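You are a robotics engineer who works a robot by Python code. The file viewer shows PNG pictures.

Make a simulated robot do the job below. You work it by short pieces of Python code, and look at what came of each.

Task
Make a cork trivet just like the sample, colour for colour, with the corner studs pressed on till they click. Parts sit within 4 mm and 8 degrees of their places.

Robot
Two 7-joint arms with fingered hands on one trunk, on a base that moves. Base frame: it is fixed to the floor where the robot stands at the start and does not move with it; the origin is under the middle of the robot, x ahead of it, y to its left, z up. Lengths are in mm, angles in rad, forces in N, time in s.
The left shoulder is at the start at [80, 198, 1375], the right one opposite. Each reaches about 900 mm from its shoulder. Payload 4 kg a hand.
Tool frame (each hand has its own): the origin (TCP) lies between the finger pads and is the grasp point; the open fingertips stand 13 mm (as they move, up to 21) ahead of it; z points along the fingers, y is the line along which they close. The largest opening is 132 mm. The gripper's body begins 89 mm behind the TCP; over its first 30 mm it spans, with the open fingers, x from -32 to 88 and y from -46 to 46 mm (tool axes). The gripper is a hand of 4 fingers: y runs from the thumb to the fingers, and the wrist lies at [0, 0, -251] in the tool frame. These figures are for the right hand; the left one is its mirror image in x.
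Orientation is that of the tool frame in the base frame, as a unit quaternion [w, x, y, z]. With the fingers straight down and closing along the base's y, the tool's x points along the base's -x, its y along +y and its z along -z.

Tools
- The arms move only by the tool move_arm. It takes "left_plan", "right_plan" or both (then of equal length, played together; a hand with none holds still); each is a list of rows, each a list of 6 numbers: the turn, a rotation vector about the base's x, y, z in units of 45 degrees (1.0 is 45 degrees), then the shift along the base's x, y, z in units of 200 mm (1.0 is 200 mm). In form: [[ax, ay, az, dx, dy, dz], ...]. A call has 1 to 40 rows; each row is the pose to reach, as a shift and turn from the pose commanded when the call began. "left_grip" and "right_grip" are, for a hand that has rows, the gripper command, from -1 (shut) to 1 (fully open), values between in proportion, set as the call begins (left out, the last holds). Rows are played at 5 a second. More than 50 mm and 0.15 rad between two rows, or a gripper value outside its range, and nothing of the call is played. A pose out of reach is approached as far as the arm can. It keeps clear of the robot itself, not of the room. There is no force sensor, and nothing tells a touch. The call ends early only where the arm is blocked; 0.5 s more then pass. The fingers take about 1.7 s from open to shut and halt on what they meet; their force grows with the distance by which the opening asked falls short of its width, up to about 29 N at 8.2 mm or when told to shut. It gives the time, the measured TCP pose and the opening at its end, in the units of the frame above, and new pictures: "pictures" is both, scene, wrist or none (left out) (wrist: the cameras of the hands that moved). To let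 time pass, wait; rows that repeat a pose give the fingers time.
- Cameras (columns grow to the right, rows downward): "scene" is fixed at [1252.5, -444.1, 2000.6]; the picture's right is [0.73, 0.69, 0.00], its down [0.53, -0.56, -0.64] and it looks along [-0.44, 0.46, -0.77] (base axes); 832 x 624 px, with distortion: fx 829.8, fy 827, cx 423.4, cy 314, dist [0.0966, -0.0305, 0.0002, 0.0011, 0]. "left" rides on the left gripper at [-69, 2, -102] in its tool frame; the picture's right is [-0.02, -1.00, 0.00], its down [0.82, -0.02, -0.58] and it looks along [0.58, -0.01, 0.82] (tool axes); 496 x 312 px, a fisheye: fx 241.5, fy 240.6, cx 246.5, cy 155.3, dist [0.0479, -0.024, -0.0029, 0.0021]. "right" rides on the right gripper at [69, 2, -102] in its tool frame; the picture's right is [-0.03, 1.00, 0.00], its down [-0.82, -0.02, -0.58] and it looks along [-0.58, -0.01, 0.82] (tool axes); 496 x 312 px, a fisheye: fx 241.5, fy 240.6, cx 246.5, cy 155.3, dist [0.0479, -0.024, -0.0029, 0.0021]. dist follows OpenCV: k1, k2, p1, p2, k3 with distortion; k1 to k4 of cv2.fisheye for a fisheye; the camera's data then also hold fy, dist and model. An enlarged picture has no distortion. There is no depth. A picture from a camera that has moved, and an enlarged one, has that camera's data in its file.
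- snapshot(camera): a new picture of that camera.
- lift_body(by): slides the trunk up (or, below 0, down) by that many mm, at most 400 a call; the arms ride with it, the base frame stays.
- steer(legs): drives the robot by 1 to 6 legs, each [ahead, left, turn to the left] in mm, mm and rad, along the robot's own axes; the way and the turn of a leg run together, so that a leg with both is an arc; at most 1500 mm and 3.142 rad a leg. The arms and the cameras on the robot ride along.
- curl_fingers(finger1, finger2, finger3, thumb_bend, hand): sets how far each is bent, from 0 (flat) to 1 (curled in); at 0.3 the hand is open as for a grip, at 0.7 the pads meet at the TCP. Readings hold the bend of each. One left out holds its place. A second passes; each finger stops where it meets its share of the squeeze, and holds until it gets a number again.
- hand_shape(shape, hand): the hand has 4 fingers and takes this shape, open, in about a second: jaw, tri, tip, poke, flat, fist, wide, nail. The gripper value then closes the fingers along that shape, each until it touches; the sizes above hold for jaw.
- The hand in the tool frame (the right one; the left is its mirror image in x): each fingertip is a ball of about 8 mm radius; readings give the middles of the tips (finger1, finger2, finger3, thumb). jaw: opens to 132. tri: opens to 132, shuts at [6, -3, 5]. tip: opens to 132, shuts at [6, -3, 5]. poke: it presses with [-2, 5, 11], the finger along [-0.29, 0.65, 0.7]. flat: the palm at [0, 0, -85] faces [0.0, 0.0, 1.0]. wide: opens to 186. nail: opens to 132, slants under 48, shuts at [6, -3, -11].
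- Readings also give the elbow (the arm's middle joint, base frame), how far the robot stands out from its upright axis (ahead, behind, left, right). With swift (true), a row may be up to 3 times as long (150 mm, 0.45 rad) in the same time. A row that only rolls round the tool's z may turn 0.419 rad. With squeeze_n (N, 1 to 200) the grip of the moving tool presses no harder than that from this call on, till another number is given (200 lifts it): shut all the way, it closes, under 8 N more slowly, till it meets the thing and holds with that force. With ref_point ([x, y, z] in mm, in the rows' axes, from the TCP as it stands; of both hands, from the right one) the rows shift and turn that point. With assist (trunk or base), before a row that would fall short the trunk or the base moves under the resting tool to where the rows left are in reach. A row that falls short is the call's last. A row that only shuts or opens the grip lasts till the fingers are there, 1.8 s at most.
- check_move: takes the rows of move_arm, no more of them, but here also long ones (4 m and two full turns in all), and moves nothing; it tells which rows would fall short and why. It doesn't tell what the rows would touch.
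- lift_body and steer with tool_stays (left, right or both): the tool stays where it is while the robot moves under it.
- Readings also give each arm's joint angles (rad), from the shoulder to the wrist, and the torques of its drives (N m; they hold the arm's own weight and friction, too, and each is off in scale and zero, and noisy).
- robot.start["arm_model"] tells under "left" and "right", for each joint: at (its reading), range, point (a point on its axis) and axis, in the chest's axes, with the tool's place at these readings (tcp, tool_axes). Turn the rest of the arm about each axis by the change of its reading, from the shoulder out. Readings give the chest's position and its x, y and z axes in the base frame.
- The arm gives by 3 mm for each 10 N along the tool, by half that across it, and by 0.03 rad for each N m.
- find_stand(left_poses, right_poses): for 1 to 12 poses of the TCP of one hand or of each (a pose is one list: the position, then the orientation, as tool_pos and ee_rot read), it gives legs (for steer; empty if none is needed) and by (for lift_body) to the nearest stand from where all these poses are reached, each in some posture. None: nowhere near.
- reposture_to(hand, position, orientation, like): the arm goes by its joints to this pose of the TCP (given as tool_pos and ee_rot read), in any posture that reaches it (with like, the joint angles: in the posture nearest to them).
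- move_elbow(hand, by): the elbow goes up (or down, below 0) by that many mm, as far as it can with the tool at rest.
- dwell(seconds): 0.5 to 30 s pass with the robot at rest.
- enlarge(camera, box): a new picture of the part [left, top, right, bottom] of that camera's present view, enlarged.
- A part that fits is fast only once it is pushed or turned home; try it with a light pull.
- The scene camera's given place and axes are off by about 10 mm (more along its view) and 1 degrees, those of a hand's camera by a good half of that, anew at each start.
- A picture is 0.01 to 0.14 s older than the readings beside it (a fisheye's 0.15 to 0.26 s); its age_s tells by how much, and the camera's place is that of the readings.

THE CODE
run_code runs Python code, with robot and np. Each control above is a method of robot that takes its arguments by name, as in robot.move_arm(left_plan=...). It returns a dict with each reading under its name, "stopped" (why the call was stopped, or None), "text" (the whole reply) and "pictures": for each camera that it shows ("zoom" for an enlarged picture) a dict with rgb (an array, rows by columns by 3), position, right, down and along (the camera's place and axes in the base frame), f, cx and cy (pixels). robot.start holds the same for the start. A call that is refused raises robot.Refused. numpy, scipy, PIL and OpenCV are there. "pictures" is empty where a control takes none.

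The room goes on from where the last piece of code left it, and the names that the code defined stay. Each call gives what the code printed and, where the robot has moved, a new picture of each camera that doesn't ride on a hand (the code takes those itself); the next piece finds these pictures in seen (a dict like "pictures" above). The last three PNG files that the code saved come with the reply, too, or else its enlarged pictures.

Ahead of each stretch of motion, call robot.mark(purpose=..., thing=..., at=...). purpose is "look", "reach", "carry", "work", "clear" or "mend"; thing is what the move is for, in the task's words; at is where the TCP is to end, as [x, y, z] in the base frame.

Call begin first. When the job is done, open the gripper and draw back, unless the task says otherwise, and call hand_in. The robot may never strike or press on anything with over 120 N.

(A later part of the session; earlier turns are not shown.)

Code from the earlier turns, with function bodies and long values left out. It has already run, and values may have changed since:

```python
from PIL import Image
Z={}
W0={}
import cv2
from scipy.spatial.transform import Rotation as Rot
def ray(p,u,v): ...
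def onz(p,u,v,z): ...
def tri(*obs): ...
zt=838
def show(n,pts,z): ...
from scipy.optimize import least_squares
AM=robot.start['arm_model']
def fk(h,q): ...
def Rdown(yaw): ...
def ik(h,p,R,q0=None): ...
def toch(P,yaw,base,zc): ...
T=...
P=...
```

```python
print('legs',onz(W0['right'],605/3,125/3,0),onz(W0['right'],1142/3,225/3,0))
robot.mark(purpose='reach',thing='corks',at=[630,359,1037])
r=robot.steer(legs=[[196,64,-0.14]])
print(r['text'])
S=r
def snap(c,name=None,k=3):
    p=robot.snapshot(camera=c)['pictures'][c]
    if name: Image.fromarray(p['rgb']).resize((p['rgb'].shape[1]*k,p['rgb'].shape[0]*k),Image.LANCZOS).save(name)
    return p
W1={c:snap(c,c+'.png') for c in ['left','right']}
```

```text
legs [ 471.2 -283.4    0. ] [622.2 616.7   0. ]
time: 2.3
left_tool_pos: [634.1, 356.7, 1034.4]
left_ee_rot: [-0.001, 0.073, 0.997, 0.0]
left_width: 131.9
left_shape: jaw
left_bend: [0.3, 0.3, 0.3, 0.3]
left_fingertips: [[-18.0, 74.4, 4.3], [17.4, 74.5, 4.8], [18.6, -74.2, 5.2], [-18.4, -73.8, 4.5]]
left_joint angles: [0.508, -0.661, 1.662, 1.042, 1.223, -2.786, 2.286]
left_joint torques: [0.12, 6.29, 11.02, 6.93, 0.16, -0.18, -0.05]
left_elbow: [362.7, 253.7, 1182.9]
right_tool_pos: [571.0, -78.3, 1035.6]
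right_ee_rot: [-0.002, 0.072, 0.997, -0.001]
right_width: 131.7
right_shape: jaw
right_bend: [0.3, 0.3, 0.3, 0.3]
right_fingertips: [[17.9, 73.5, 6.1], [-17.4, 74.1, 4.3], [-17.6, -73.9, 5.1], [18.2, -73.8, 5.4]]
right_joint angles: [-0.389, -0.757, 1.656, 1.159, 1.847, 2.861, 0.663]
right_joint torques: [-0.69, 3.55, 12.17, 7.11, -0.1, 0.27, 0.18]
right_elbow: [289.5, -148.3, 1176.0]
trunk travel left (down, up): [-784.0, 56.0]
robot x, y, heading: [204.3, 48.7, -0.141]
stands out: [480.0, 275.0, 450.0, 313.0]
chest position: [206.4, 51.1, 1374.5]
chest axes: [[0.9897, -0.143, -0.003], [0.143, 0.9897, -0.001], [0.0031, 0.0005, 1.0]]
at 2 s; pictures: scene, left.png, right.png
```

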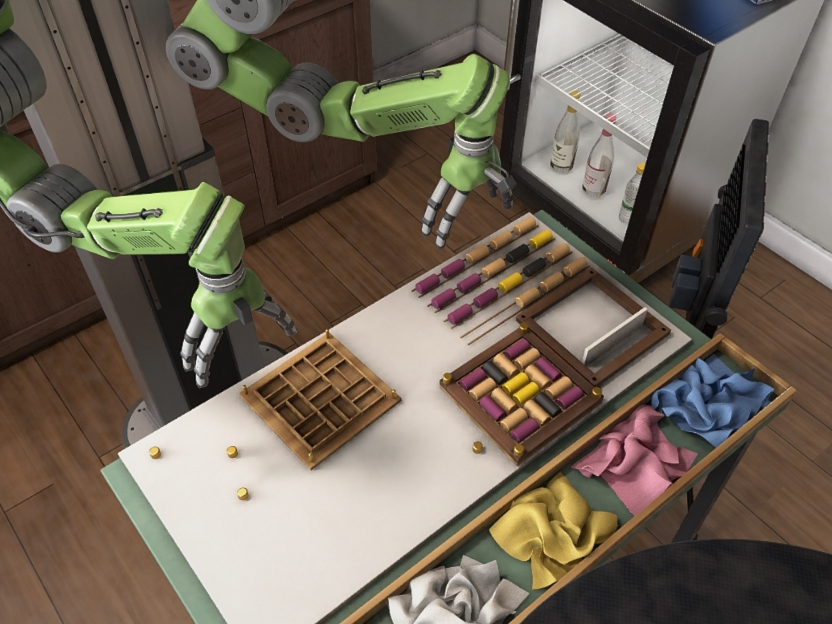

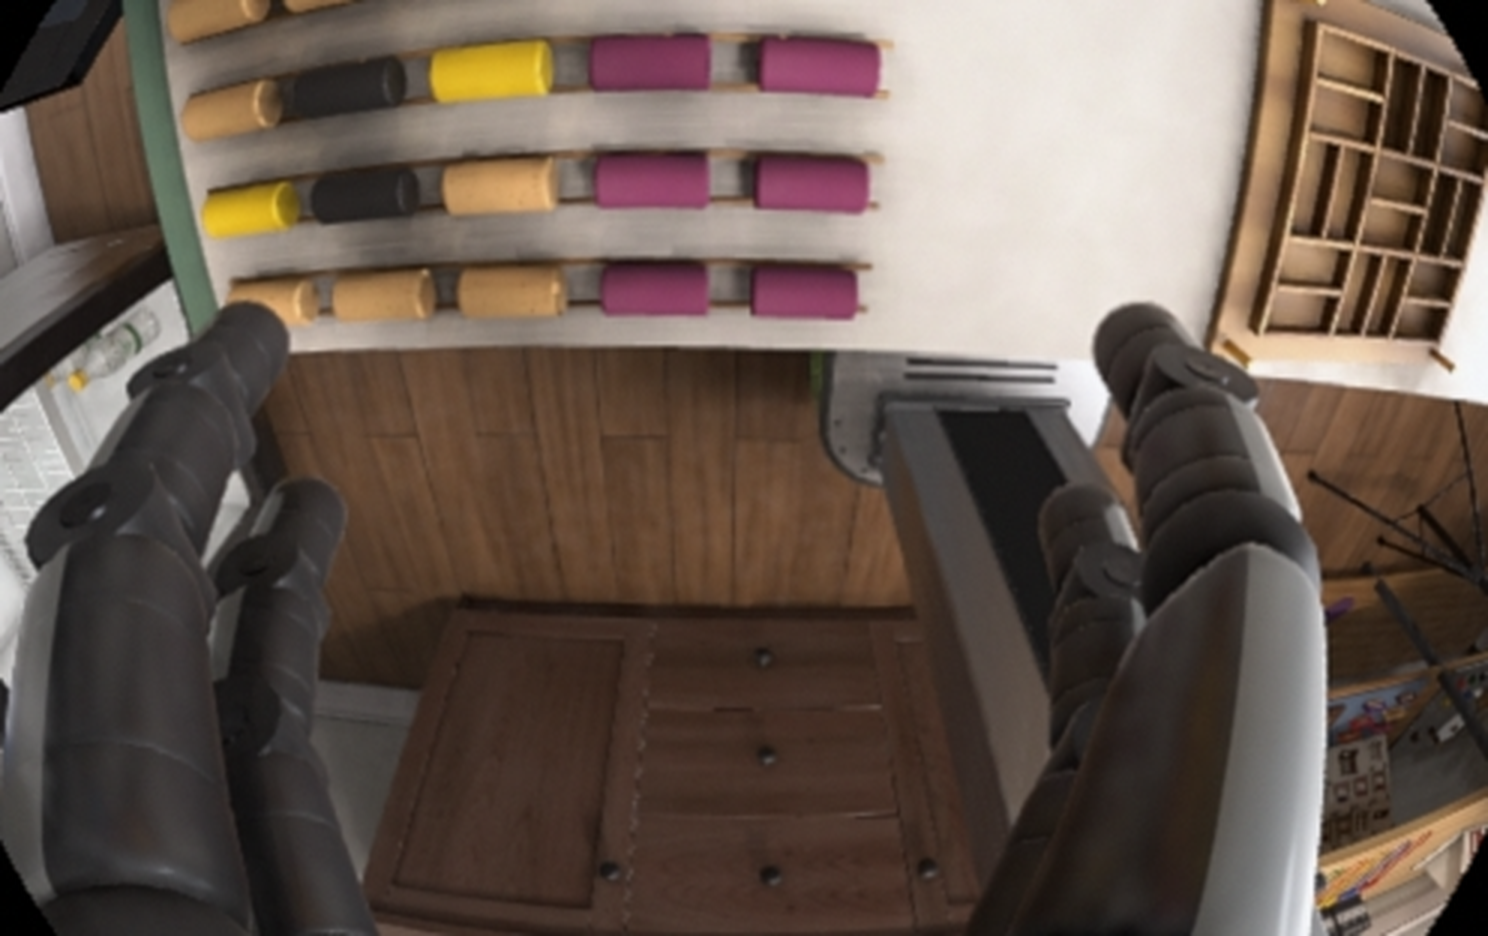

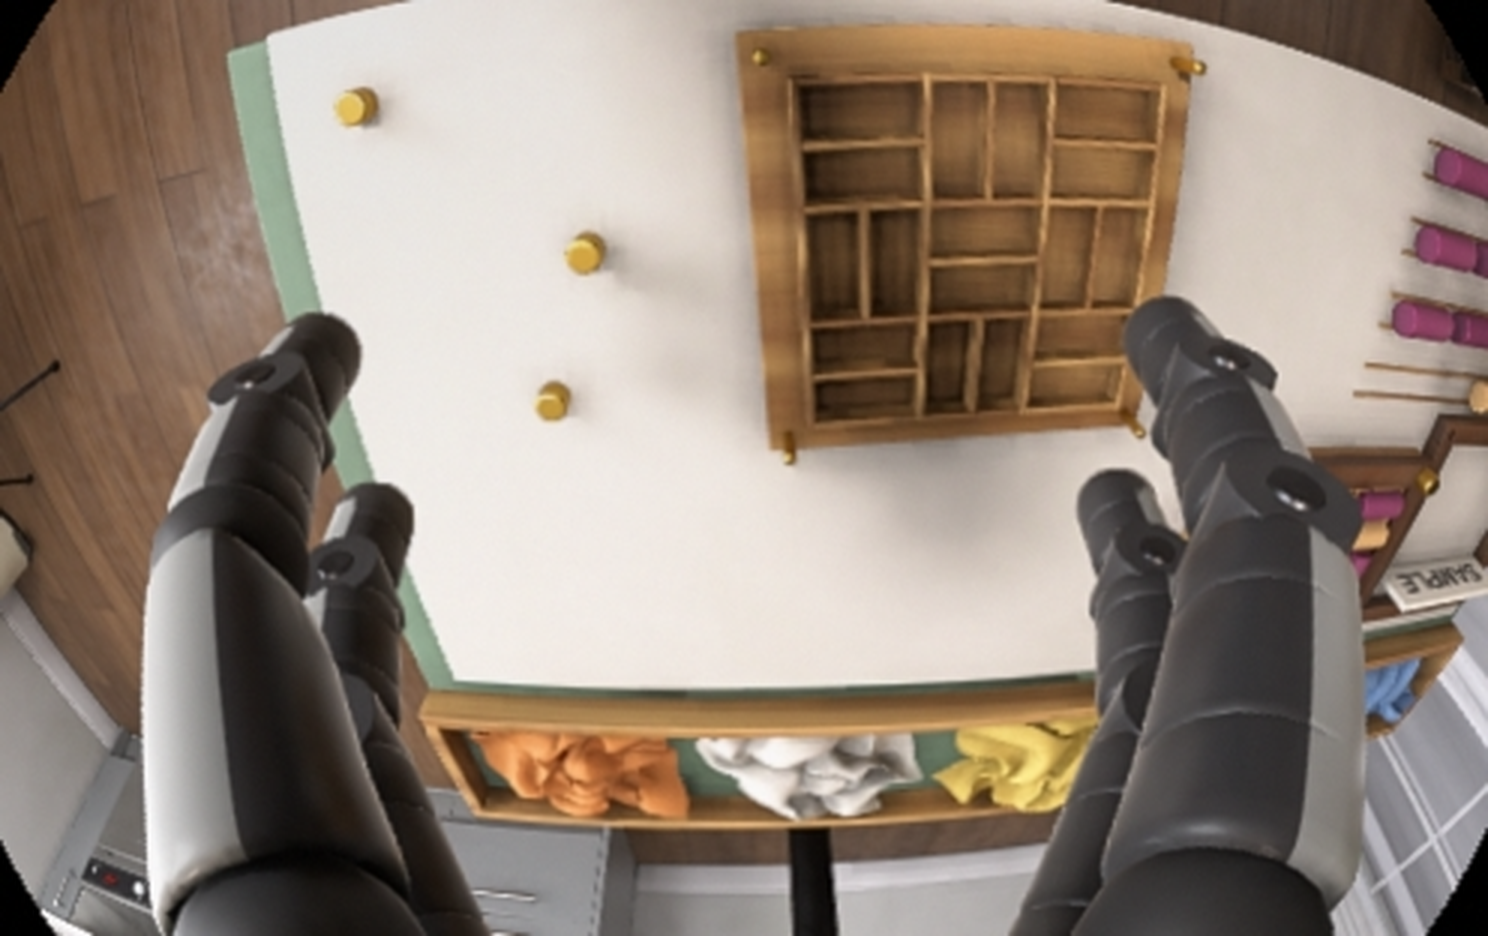

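```python
def zoom(c,b,n=None,save=None,k=2):
    p=robot.enlarge(camera=c,box=[int(x) for x in b])['pictures']['zoom']
    if n: Z[n]=p
    if save: Image.fromarray(p['rgb']).resize((p['rgb'].shape[1]*k,p['rgb'].shape[0]*k),Image.BICUBIC).save(save)
    return p
def info(p): print({k:(np.round(v,4).tolist() if k!='model' else v) for k,v in p.items() if k!='rgb'})
info(zoom('right',[243,3,405,165],'r1tray','a.png'))
info(zoom('left',[398,0,496,130],'l1tray','b.png'))
info(zoom('left',[175,0,305,130],'l1cork','c.png'))
```

```text
{'position': [502.2, -66.0, 1138.1], 'right': [0.1693, 0.9856, -0.0007], 'down': [0.8064, -0.1381, 0.575], 'along': [0.5666, -0.0979, -0.8181], 'f': 545.8, 'cx': 8.7, 'cy': 470.0, 'age_s': 0.195}
{'position': [704.8, 348.8, 1136.8], 'right': [-0.1195, -0.9929, -0.0006], 'down': [-0.8086, 0.0971, 0.5803], 'along': [-0.576, 0.0699, -0.8144], 'f': 245.0, 'cx': -29.6, 'cy': 525.2, 'age_s': 0.23}
{'position': [704.8, 348.8, 1136.8], 'right': [-0.1195, -0.9929, -0.0006], 'down': [-0.8086, 0.0971, 0.5803], 'along': [-0.576, 0.0699, -0.8144], 'f': 754.9, 'cx': 273.0, 'cy': 575.6, 'age_s': 0.23}
at 2 s; pictures: a.png, b.png, c.png
```

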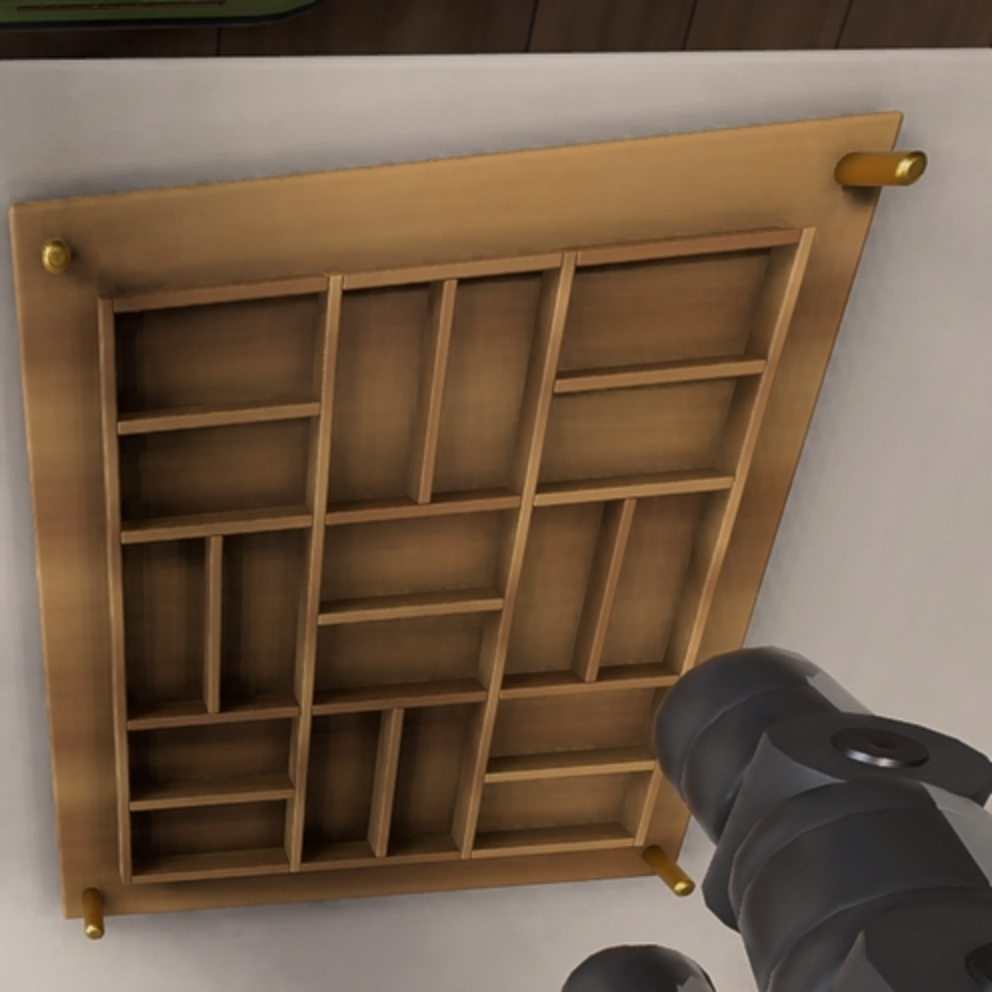

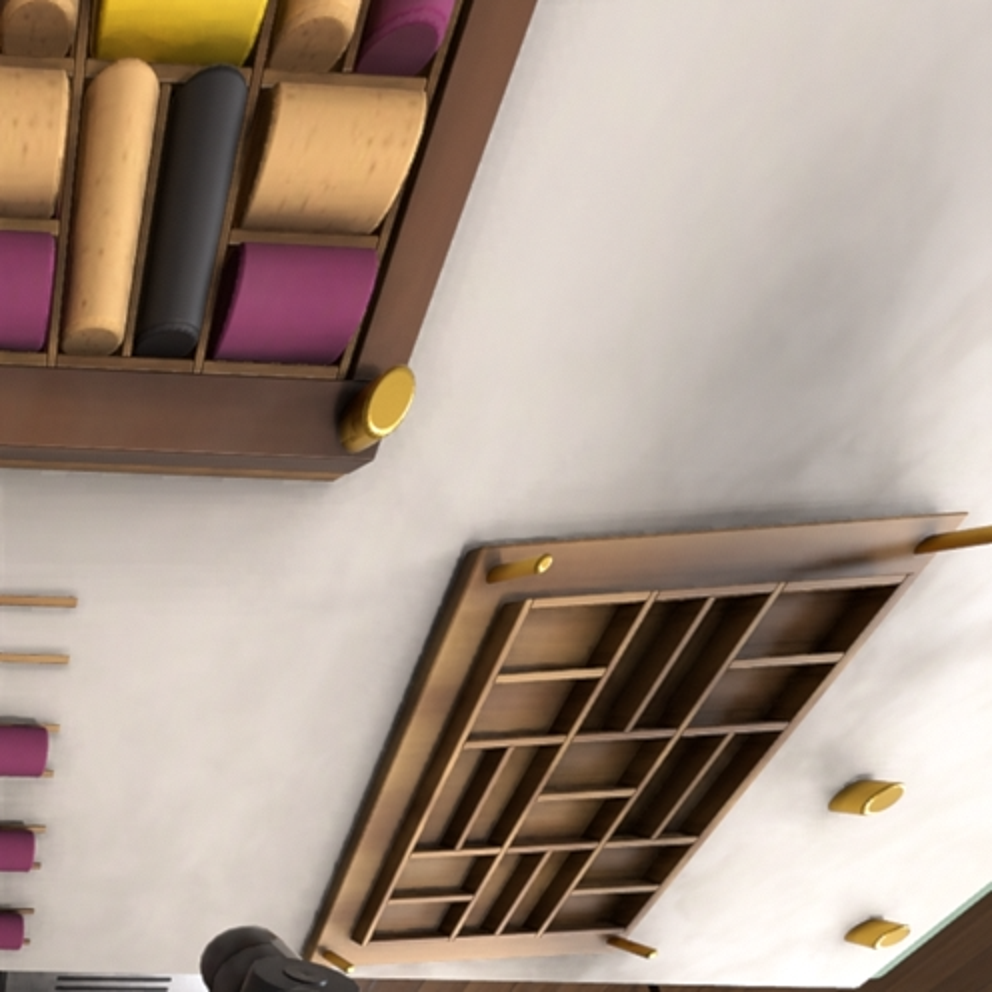

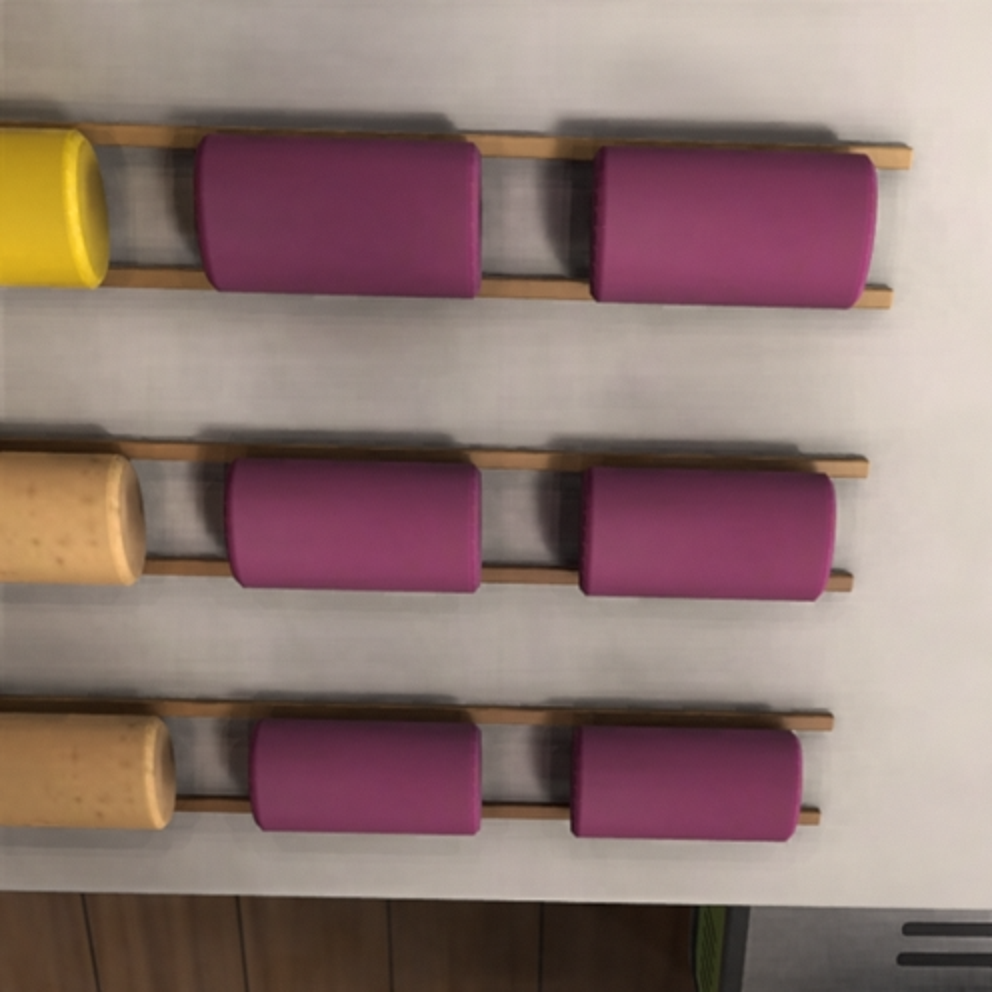

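```python
from scipy.ndimage import map_coordinates, gaussian_filter
from scipy.optimize import minimize
def camRT(p):
    R=np.c_[p['right'],p['down'],p['along']].astype(float)
    U,_,Vt=np.linalg.svd(R);return U@Vt,np.array(p['position'],float)
def projc(p,Xc):
    Xc=np.atleast_2d(Xc)
    if p.get('dist') is not None:
        K=np.array([[p['f'],0,p['cx']],[0,p['fy'],p['cy']],[0,0,1.]])
        if p['model']=='fisheye': return cv2.fisheye.projectPoints(Xc.reshape(-1,1,3).astype(float),np.zeros(3),np.zeros(3),K,np.array(p['dist']))[0].reshape(-1,2)
        return cv2.projectPoints(Xc.astype(float),np.zeros(3),np.zeros(3),K,np.array(p['dist']))[0].reshape(-1,2)
    return np.c_[p['f']*Xc[:,0]/Xc[:,2]+p['cx'],p['f']*Xc[:,1]/Xc[:,2]+p['cy']]
def proj(p,X,RT=None):
    R,t=RT if RT is not None else camRT(p)
    return projc(p,(np.atleast_2d(X)-t)@R)
h2=lambda u,v:((u+.5)/2-.5,(v+.5)/2-.5)
G={'r1tray':{(-75,-75):(106,304),(-75,-25):(335,282),(-75,25):(569,259),(-75,75):(807,236),(-25,-75):(115,538),(-25,-25):(320,519),(-25,25):(527,501),(-25,75):(738,482),(25,-75):(121,726),(25,-25):(306,711),(25,25):(493,696),(75,-75):(126,879),(75,-25):(295,867),(75,25):(467,854),(75,75):(640,842)},
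'l1tray':{(75,75):(527,603),(75,25):(652,595),(75,-25):(780,587),(75,-75):(910,578),(25,75):(463,746),(25,25):(569,739),(25,-25):(678,733),(25,-75):(789,726),(-25,75):(410,855),(-25,25):(504,850),(-25,-25):(600,845),(-25,-75):(697,840),(-75,75):(365,941),(-75,25):(452,937),(-75,-25):(541,933),(-75,-75):(629,929)}}
for n in G: G[n]={k:h2(*v) for k,v in G[n].items()}
G['tray']={(-75,-75):(154,285),(75,-75):(386,521),(75,75):(676,301),(-75,75):(441,86),(-25,-25):(328,290),(25,25):(499,297),(25,-25):(407,370),(-25,25):(423,221)}
G['rtray']={(-75,-75):(91,155),(-75,75):(385,170),(75,-75):(69,351),(75,75):(305,357),(-25,-25):(174,234),(25,25):(244,301),(25,-25):(159,298),(-25,25):(265,239)}
PN={}
for n in G:
    X=np.array([[a,b,0.] for a,b in G[n]]);uv=np.array(list(G[n].values()),float);p=Z[n]
    R0,t0=camRT(p);Rt=Rot.from_euler('z',-3.6,degrees=True).as_matrix();c=np.array([598,0,858.])
    def f(x): return (proj(p,X@(Rot.from_rotvec(x[:3]).as_matrix()@Rt).T+c+x[3:])-uv).ravel()
    s=least_squares(f,np.zeros(6),x_scale=[.01]*3+[1]*3);print(n,np.degrees(s.x[:3]).round(2).tolist(),c+s.x[3:],np.abs(s.fun).max());PN[n]=(Rot.from_rotvec(s.x[:3]).as_matrix()@Rt,c+s.x[3:])
def intray(n):
    p=dict(Z[n]);R,t=camRT(p);Rt,c=PN[n];R=Rt.T@R;p.update(position=Rt.T@(t-c),right=R[:,0],down=R[:,1],along=R[:,2]);return p
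a,b,c_,d=[intray(n) for n in ['r1tray','l1tray','tray','rtray']]
print('pin',tri((a,*h2(55,256)),(b,*h2(652,953)),(c_,111,266)),tri((a,*h2(686,888)),(b,*h2(544,564)),(c_,713,285)),tri((a,*h2(912,167)),(b,*h2(350,968)),(c_,443,40)))
print('corner',tri((a,*h2(10,206)),(c_,90,297)),tri((b,*h2(484,548)),(c_,745,319)),tri((a,*h2(65,918)),(b,*h2(967,513)),(c_,379,597)))
print('stud',tri((b,*h2(883,797)),(dict(c_,**{k:Z['studs'][k] for k in('f','cx','cy')}),608,426)))
```

```text
r1tray [-0.09, 0.01, -1.19] [610.   17.6 859.9] 0.6222074515235079
l1tray [0.12, -0.3, -0.28] [628.5  31.9 861.4] 1.2933102815422899
tray [-0.43, 1.06, 0.51] [600.2  -1.1 864.3] 2.839884393349678
rtray [-0.32, -0.7, -1.24] [604.5  14.6 861. ] 1.278412645607574
pin (array([-86.2, -85.7,  11. ]), [0.5207762655226418, 0.7376766759256653, 0.9931322836928458]) (array([85.4, 86.3, 10.8]), [0.6286093296947012, 0.5109346786309478, 0.6579111510035163]) (array([-86.2,  86.4,  10.6]), [0.5381650609129934, 0.047622175462450005, 0.5411161821800189])
corner (array([-94.7, -94.6, -10.3]), [0.09358960226043316, 0.09358960226042064]) (array([ 94.9,  94.9, -11. ]), [0.30215808355165286, 0.30215808355173324]) (array([ 94.2, -94.2, -10.8]), [0.18807823582891287, 0.8646090522150583, 0.8904644972087208])
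stud (array([   9.5, -190.4,  -37.2]), [27.61912890250656, 27.619128902506514])
at 2 s; pictures: none, as the robot has not moved
```

```python
# fingertip pictures in the jaw shape (for calibrating the hand cameras) while standing
for n,c,b in [('lt1','left',[60,92,110,142]),('lt2','left',[75,150,125,200]),('lt3','left',[355,92,405,142]),('lt4','left',[335,152,385,202]),('rt1','right',[80,95,130,145]),('rt2','right',[97,152,147,202]),('rt3','right',[365,90,415,140]),('rt4','right',[348,147,398,197])]:
    zoom(c,b,n)
zoom('scene',[410,165,530,255],'slh1');zoom('scene',[175,295,305,395],'srh1')
zoom('right',[95,15,215,150],'r1studs')
S1=S
im=np.vstack([np.hstack([Z[f'lt{i}']['rgb'] for i in(1,2,3,4)]),np.hstack([Z[f'rt{i}']['rgb'] for i in(1,2,3,4)])])
Image.fromarray(np.clip(255*(im/255.)**.7,0,255).astype(np.uint8)).save('a.png')
robot.mark(purpose='reach',thing='purple cork',at=[570,320,870])
S=robot.hand_shape(shape='tip',hand='left');print(S['text'])
snap('left','b.png');zoom('scene',[400,130,540,255],'slh2','c.png',1)
```

```text
time: 3.2
left_tool_pos: [633.8, 357.8, 1034.9]
left_ee_rot: [0.0, 0.073, 0.997, 0.0]
left_width: 131.9
left_shape: tip
left_bend: [0.3, 0.3, 0.3, 0.3]
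left_fingertips: [[-18.0, 74.4, 4.3], [17.4, 74.5, 4.8], [18.6, -74.2, 5.2], [-18.4, -73.8, 4.5]]
left_joint angles: [0.506, -0.663, 1.662, 1.042, 1.223, -2.784, 2.286]
left_joint torques: [-0.36, 6.55, 11.0, 6.73, 0.08, 0.0, -0.05]
left_elbow: [362.4, 254.5, 1182.8]
right_tool_pos: [568.4, -77.9, 1035.2]
right_ee_rot: [-0.001, 0.072, 0.997, -0.001]
right_width: 131.7
right_shape: jaw
right_bend: [0.3, 0.3, 0.3, 0.3]
right_fingertips: [[17.9, 73.5, 6.1], [-17.4, 74.1, 4.3], [-17.6, -73.9, 5.1], [18.2, -73.8, 5.4]]
right_joint angles: [-0.389, -0.759, 1.658, 1.162, 1.845, 2.861, 0.663]
right_joint torques: [-0.76, 4.16, 11.94, 6.26, -0.07, 0.17, 0.09]
right_elbow: [290.4, -150.3, 1174.2]
trunk travel left (down, up): [-784.0, 56.0]
robot x, y, heading: [204.1, 48.7, -0.141]
stands out: [478.0, 275.0, 449.0, 314.0]
chest position: [204.1, 48.9, 1373.5]
chest axes: [[0.9897, -0.143, -0.0011], [0.143, 0.9897, -0.0005], [0.0012, 0.0004, 1.0]]
at 3 s; pictures: scene, a.png, b.png, c.png
```

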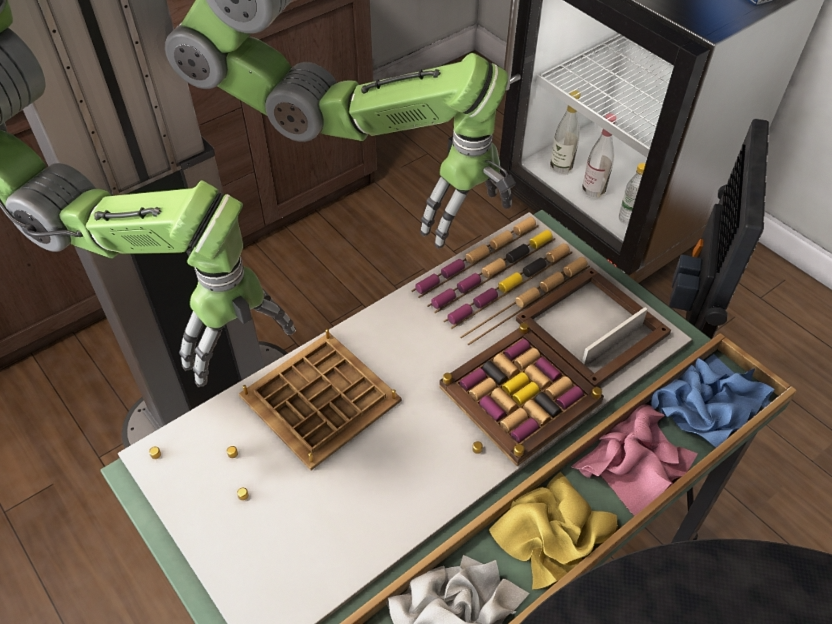

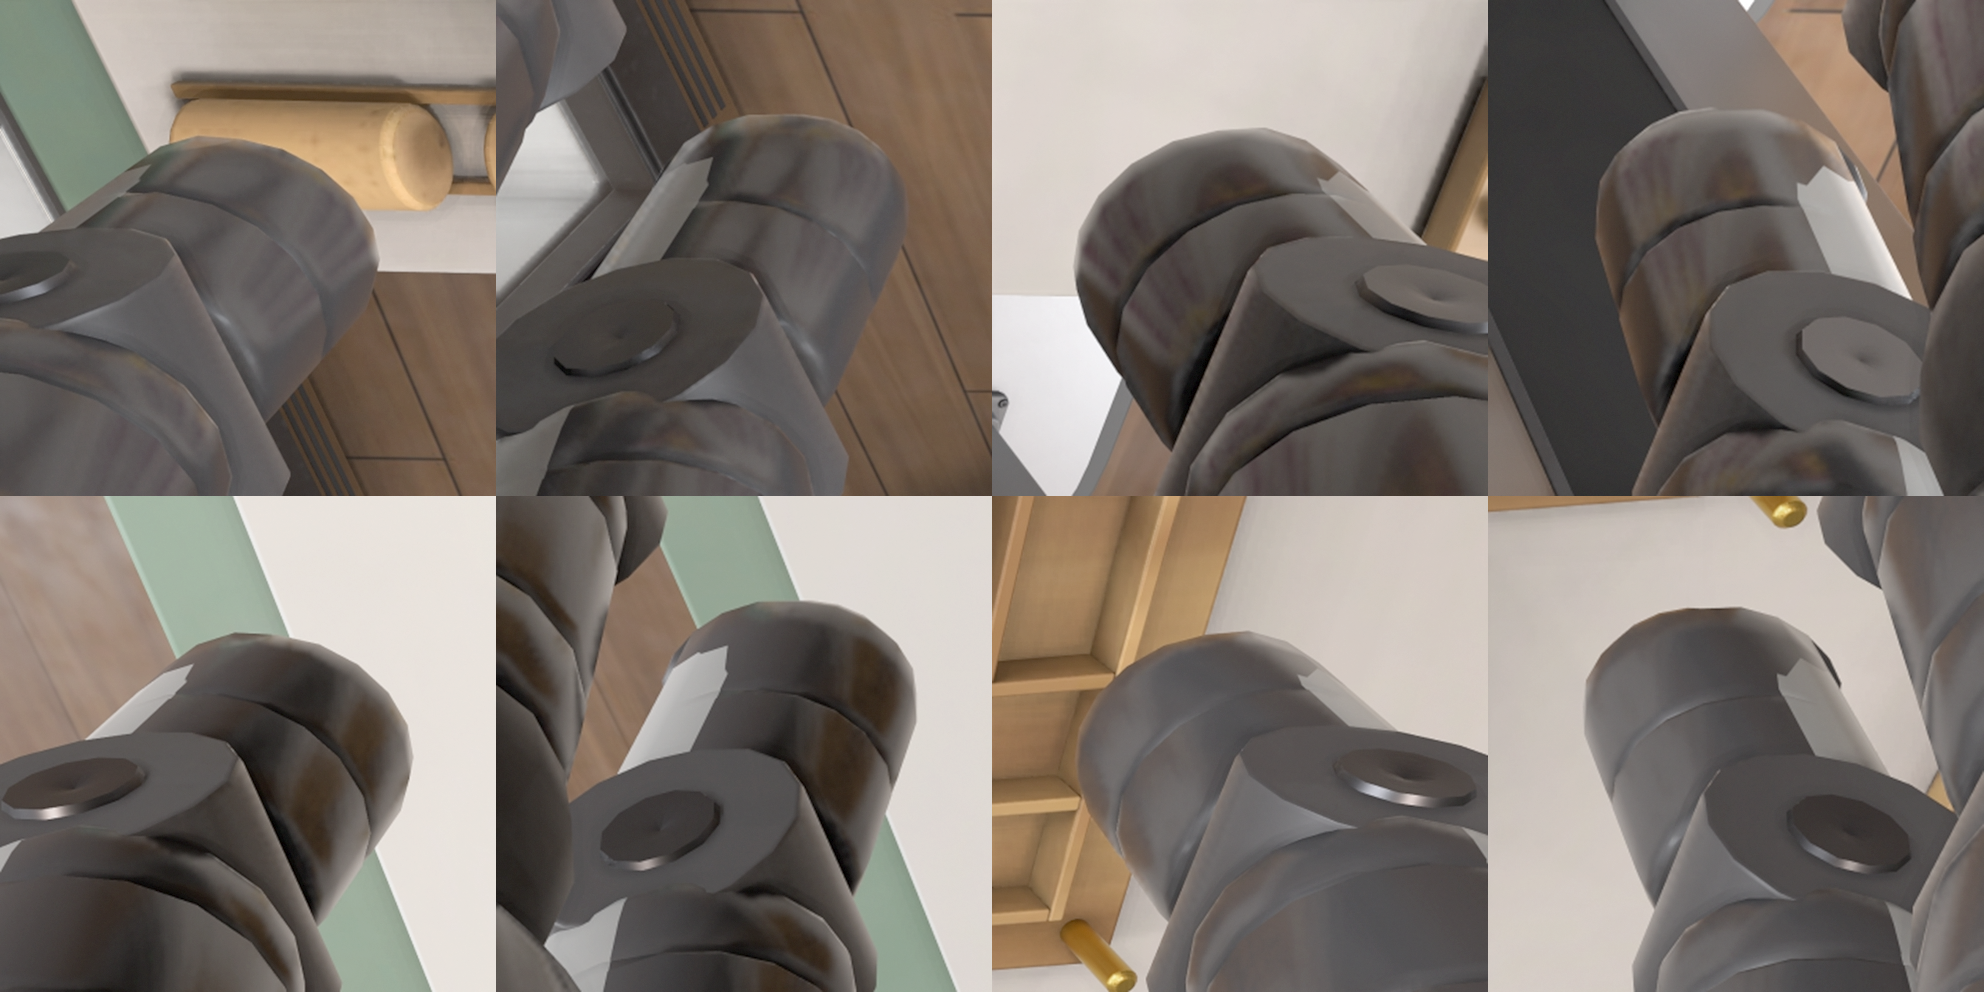

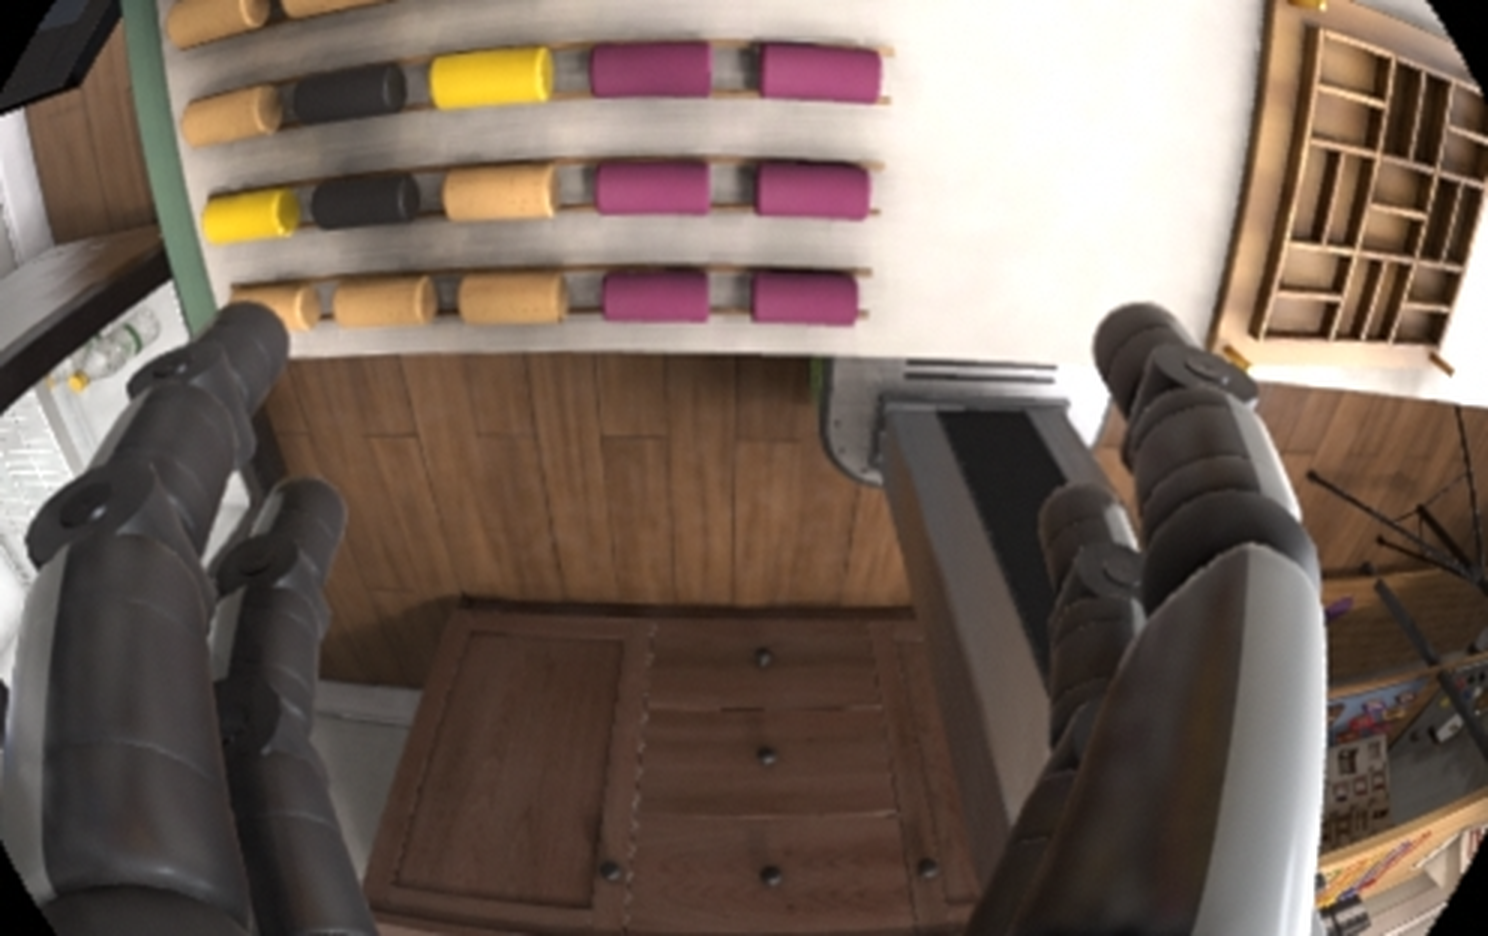

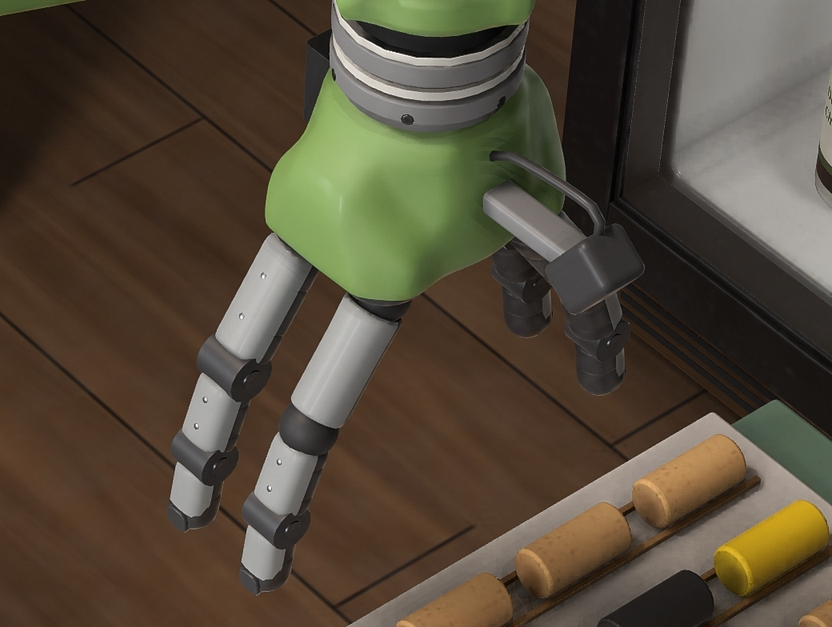

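```python
def pose(S,h):
    q=S[h+'_ee_rot'];return np.array(S[h+'_tool_pos'],float),Rot.from_quat([q[1],q[2],q[3],q[0]]).as_matrix()
zoom('right',[243,3,405,165],'r1tray');zoom('right',[95,15,215,150],'r1studs')
zoom('left',[398,0,496,130],'l1tray','b.png');zoom('left',[175,0,305,130],'l1cork','c.png');zoom('left',[50,0,190,130],'l1cork2')
Image.fromarray(np.hstack([Z['r1tray']['rgb'],Z['r1studs']['rgb']])).resize((1984,992),Image.BICUBIC).save('a.png')
for n in ['r1tray','l1tray']: info(Z[n])
S1=S
print([onz(Z['l1cork'],u/2,v/2,851) for u,v in [(686,790),(366,780),(708,545),(735,240)]])
CMD={h:[pose(S,h)[0],Rdown(-8.2)] for h in('left','right')}
def path(h,wps,v=44,w=0.13,acc=14,vend=None,rad=25,hold=0):
    """wps: list of (pos,R[,vmax]); returns list of (pos,R) rows"""
    P=[CMD[h][0]]+[np.array(x[0],float) for x in wps];Rs=[CMD[h][1]]+[x[1] for x in wps];V=[(x[2] if len(x)>2 else v) for x in wps]
    pts=[];vm=[];rv=np.zeros(3);RV=[rv]
    for i in range(len(wps)):
        # unwrapped rotation vector from the start
        for k in range(1,21):
            Ri=Rot.from_rotvec(Rot.from_matrix(Rs[i+1]@Rs[i].T).as_rotvec()*k/20).as_matrix()@Rs[i]
            c=Rot.from_matrix(Ri@Rs[0].T).as_rotvec();n=np.linalg.norm(c)
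            if n>1e-6:
                c2=c*(n-2*np.pi)/n
                if np.linalg.norm(c2-rv)<np.linalg.norm(c-rv): c=c2
            rv=c
        RV.append(rv)
    Q=[np.r_[p,r*v/w] for p,r in zip(P,RV)]
    nrm=lambda d:max(np.linalg.norm(d[:3]),np.linalg.norm(d[3:]))
    cur=Q[0]
    for i in range(1,len(Q)):
        if i<len(Q)-1:
            L1,L2=nrm(Q[i]-Q[i-1]),nrm(Q[i+1]-Q[i]);rr=min(rad,L1*.45,L2*.45)
            a=Q[i]+(Q[i-1]-Q[i])*rr/max(L1,1e-9);b=Q[i]+(Q[i+1]-Q[i])*rr/max(L2,1e-9)
        else: a=b=Q[i]
        n=max(2,int(nrm(a-cur)*4))
        for t in np.linspace(0,1,n,endpoint=False): pts.append(cur+(a-cur)*t);vm.append(V[i-1])
        if i<len(Q)-1:
            for t in np.linspace(0,1,max(4,int(rr*8)),endpoint=False): pts.append((1-t)**2*a+2*t*(1-t)*Q[i]+t*t*b);vm.append(V[i-1]*(1-t)+V[i]*t)
        cur=b
    pts.append(Q[-1]);vm.append(V[-1]);pts=np.array(pts);vm=np.array(vm,float)
    ds=np.array([nrm(d) for d in np.diff(pts,axis=0)])+1e-9
    vm[0]=min(vm[0],3);vm[-1]=min(vm[-1],2 if vend is None else vend)
    for i in range(1,len(vm)): vm[i]=min(vm[i],np.sqrt(vm[i-1]**2+2*acc*ds[i-1]))
    for i in range(len(vm)-2,-1,-1): vm[i]=min(vm[i],np.sqrt(vm[i+1]**2+2*acc*ds[i]))
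    t=np.r_[0,np.cumsum(ds/((vm[1:]+vm[:-1])/2))];n=max(1,int(np.ceil(t[-1])))
    rows=np.array([[np.interp(tt,t,pts[:,k]) for k in range(6)] for tt in np.linspace(0,t[-1],n+1)[1:]])
    out=[list(r[3:]*w/v/(np.pi/4))+list((r[:3]-P[0])/200) for r in rows]
    return [[float(x) for x in r] for r in out+[out[-1]]*hold]
def commit(h,rows):
    r=np.array(rows[-1]);CMD[h]=[CMD[h][0]+r[3:]*200,Rot.from_rotvec(r[:3]*np.pi/4).as_matrix()@CMD[h][1]]
def yawof(R): return np.degrees(np.arctan2(-R[0,1],R[1,1]))
def rep(S,h):
    p,R=pose(S,h)
    print(h,'t',S['time'],'pos',p,'err',p-CMD[h][0],'roterr',np.degrees(Rot.from_matrix(R@CMD[h][1].T).as_rotvec()).round(2).tolist(),'w',S[h+'_width'],'stopped',S['stopped'],'\n  tips',S[h+'_fingertips'],'bend',S[h+'_bend'],'q',S[h+'_joint angles'],'chest z',S['chest position'][2])
def play(left=None,right=None,quiet=False,**kw):
    global S
    pl={h:r for h,r in(('left',left),('right',right)) if r is not None}
    n=max(len(r) for r in pl.values())
    pl={h:r+[r[-1]]*(n-len(r)) for h,r in pl.items()}
    S=robot.move_arm(**{h+'_plan':r for h,r in pl.items()},**kw)
    for h,r in pl.items():
        commit(h,r)
        if not quiet: rep(S,h)
    if S['stopped'] or 'short' in S['text']: print(S['text'])
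    return S
L=path('left',[((585,330,1000),Rdown(-98)),((555,335,935),Rdown(-188.2))]);R_=path('right',[((520,-290,1000),Rdown(-8.2))])
print(len(L),len(R_));print(robot.check_move(left_plan=L,right_plan=R_+[R_[-1]]*(len(L)-len(R_)))['text'])
```

```text
{'position': [499.5, -66.1, 1138.5], 'right': [0.1661, 0.9861, 0.0004], 'down': [0.8065, -0.136, 0.5753], 'along': [0.5674, -0.0953, -0.8179], 'f': 545.8, 'cx': 8.7, 'cy': 470.0, 'age_s': 0.199}
{'position': [702.1, 348.8, 1137.9], 'right': [-0.12, -0.9928, -0.0018], 'down': [-0.811, 0.0969, 0.5771], 'along': [-0.5727, 0.0708, -0.8167], 'f': 245.0, 'cx': -29.6, 'cy': 525.2, 'age_s': 0.234}
[array([585. , 335.4, 851. ]), array([594.6, 398.3, 851. ]), array([631. , 328.4, 851. ]), array([677.9, 321.2, 851. ])]
27 8
left hand would fall short: row 8, 9, 10, 11, 12, 13, 14, 15, 16, 17, 18, 19, 20, 21, 22, 23, 24, 25, 26, 27 (row 8: the arm would meet the robot's body; short by 4.0 mm and 0.087 rad; another posture of the arm reaches the last pose; with assist the robot looks for a place from which the rows are in reach)
right hand would fall short: row 6, 7, 8, 9, 10, 11, 12, 13, 14, 15, 16, 17, 18, 19, 20, 21, 22, 23, 24, 25, 26, 27 (row 6: the arm would meet the robot's body; short by 34.0 mm and 0.0 rad; the last pose is in reach with the trunk moved by 50.0 mm; with assist the robot looks for a place from which the rows are in reach)
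left fingertips at the last pose, as now bent (base frame): [[525.0, 263.0, 931.0], [561.0, 258.0, 931.0], [582.0, 404.0, 931.0], [546.0, 410.0, 931.0]]
right fingertips at the last pose, as now bent (base frame): [[512.0, -215.0, 996.0], [548.0, -220.0, 996.0], [527.0, -367.0, 996.0], [491.0, -362.0, 996.0]]
at 3 s; pictures: scene, b.png, c.png, a.png
```

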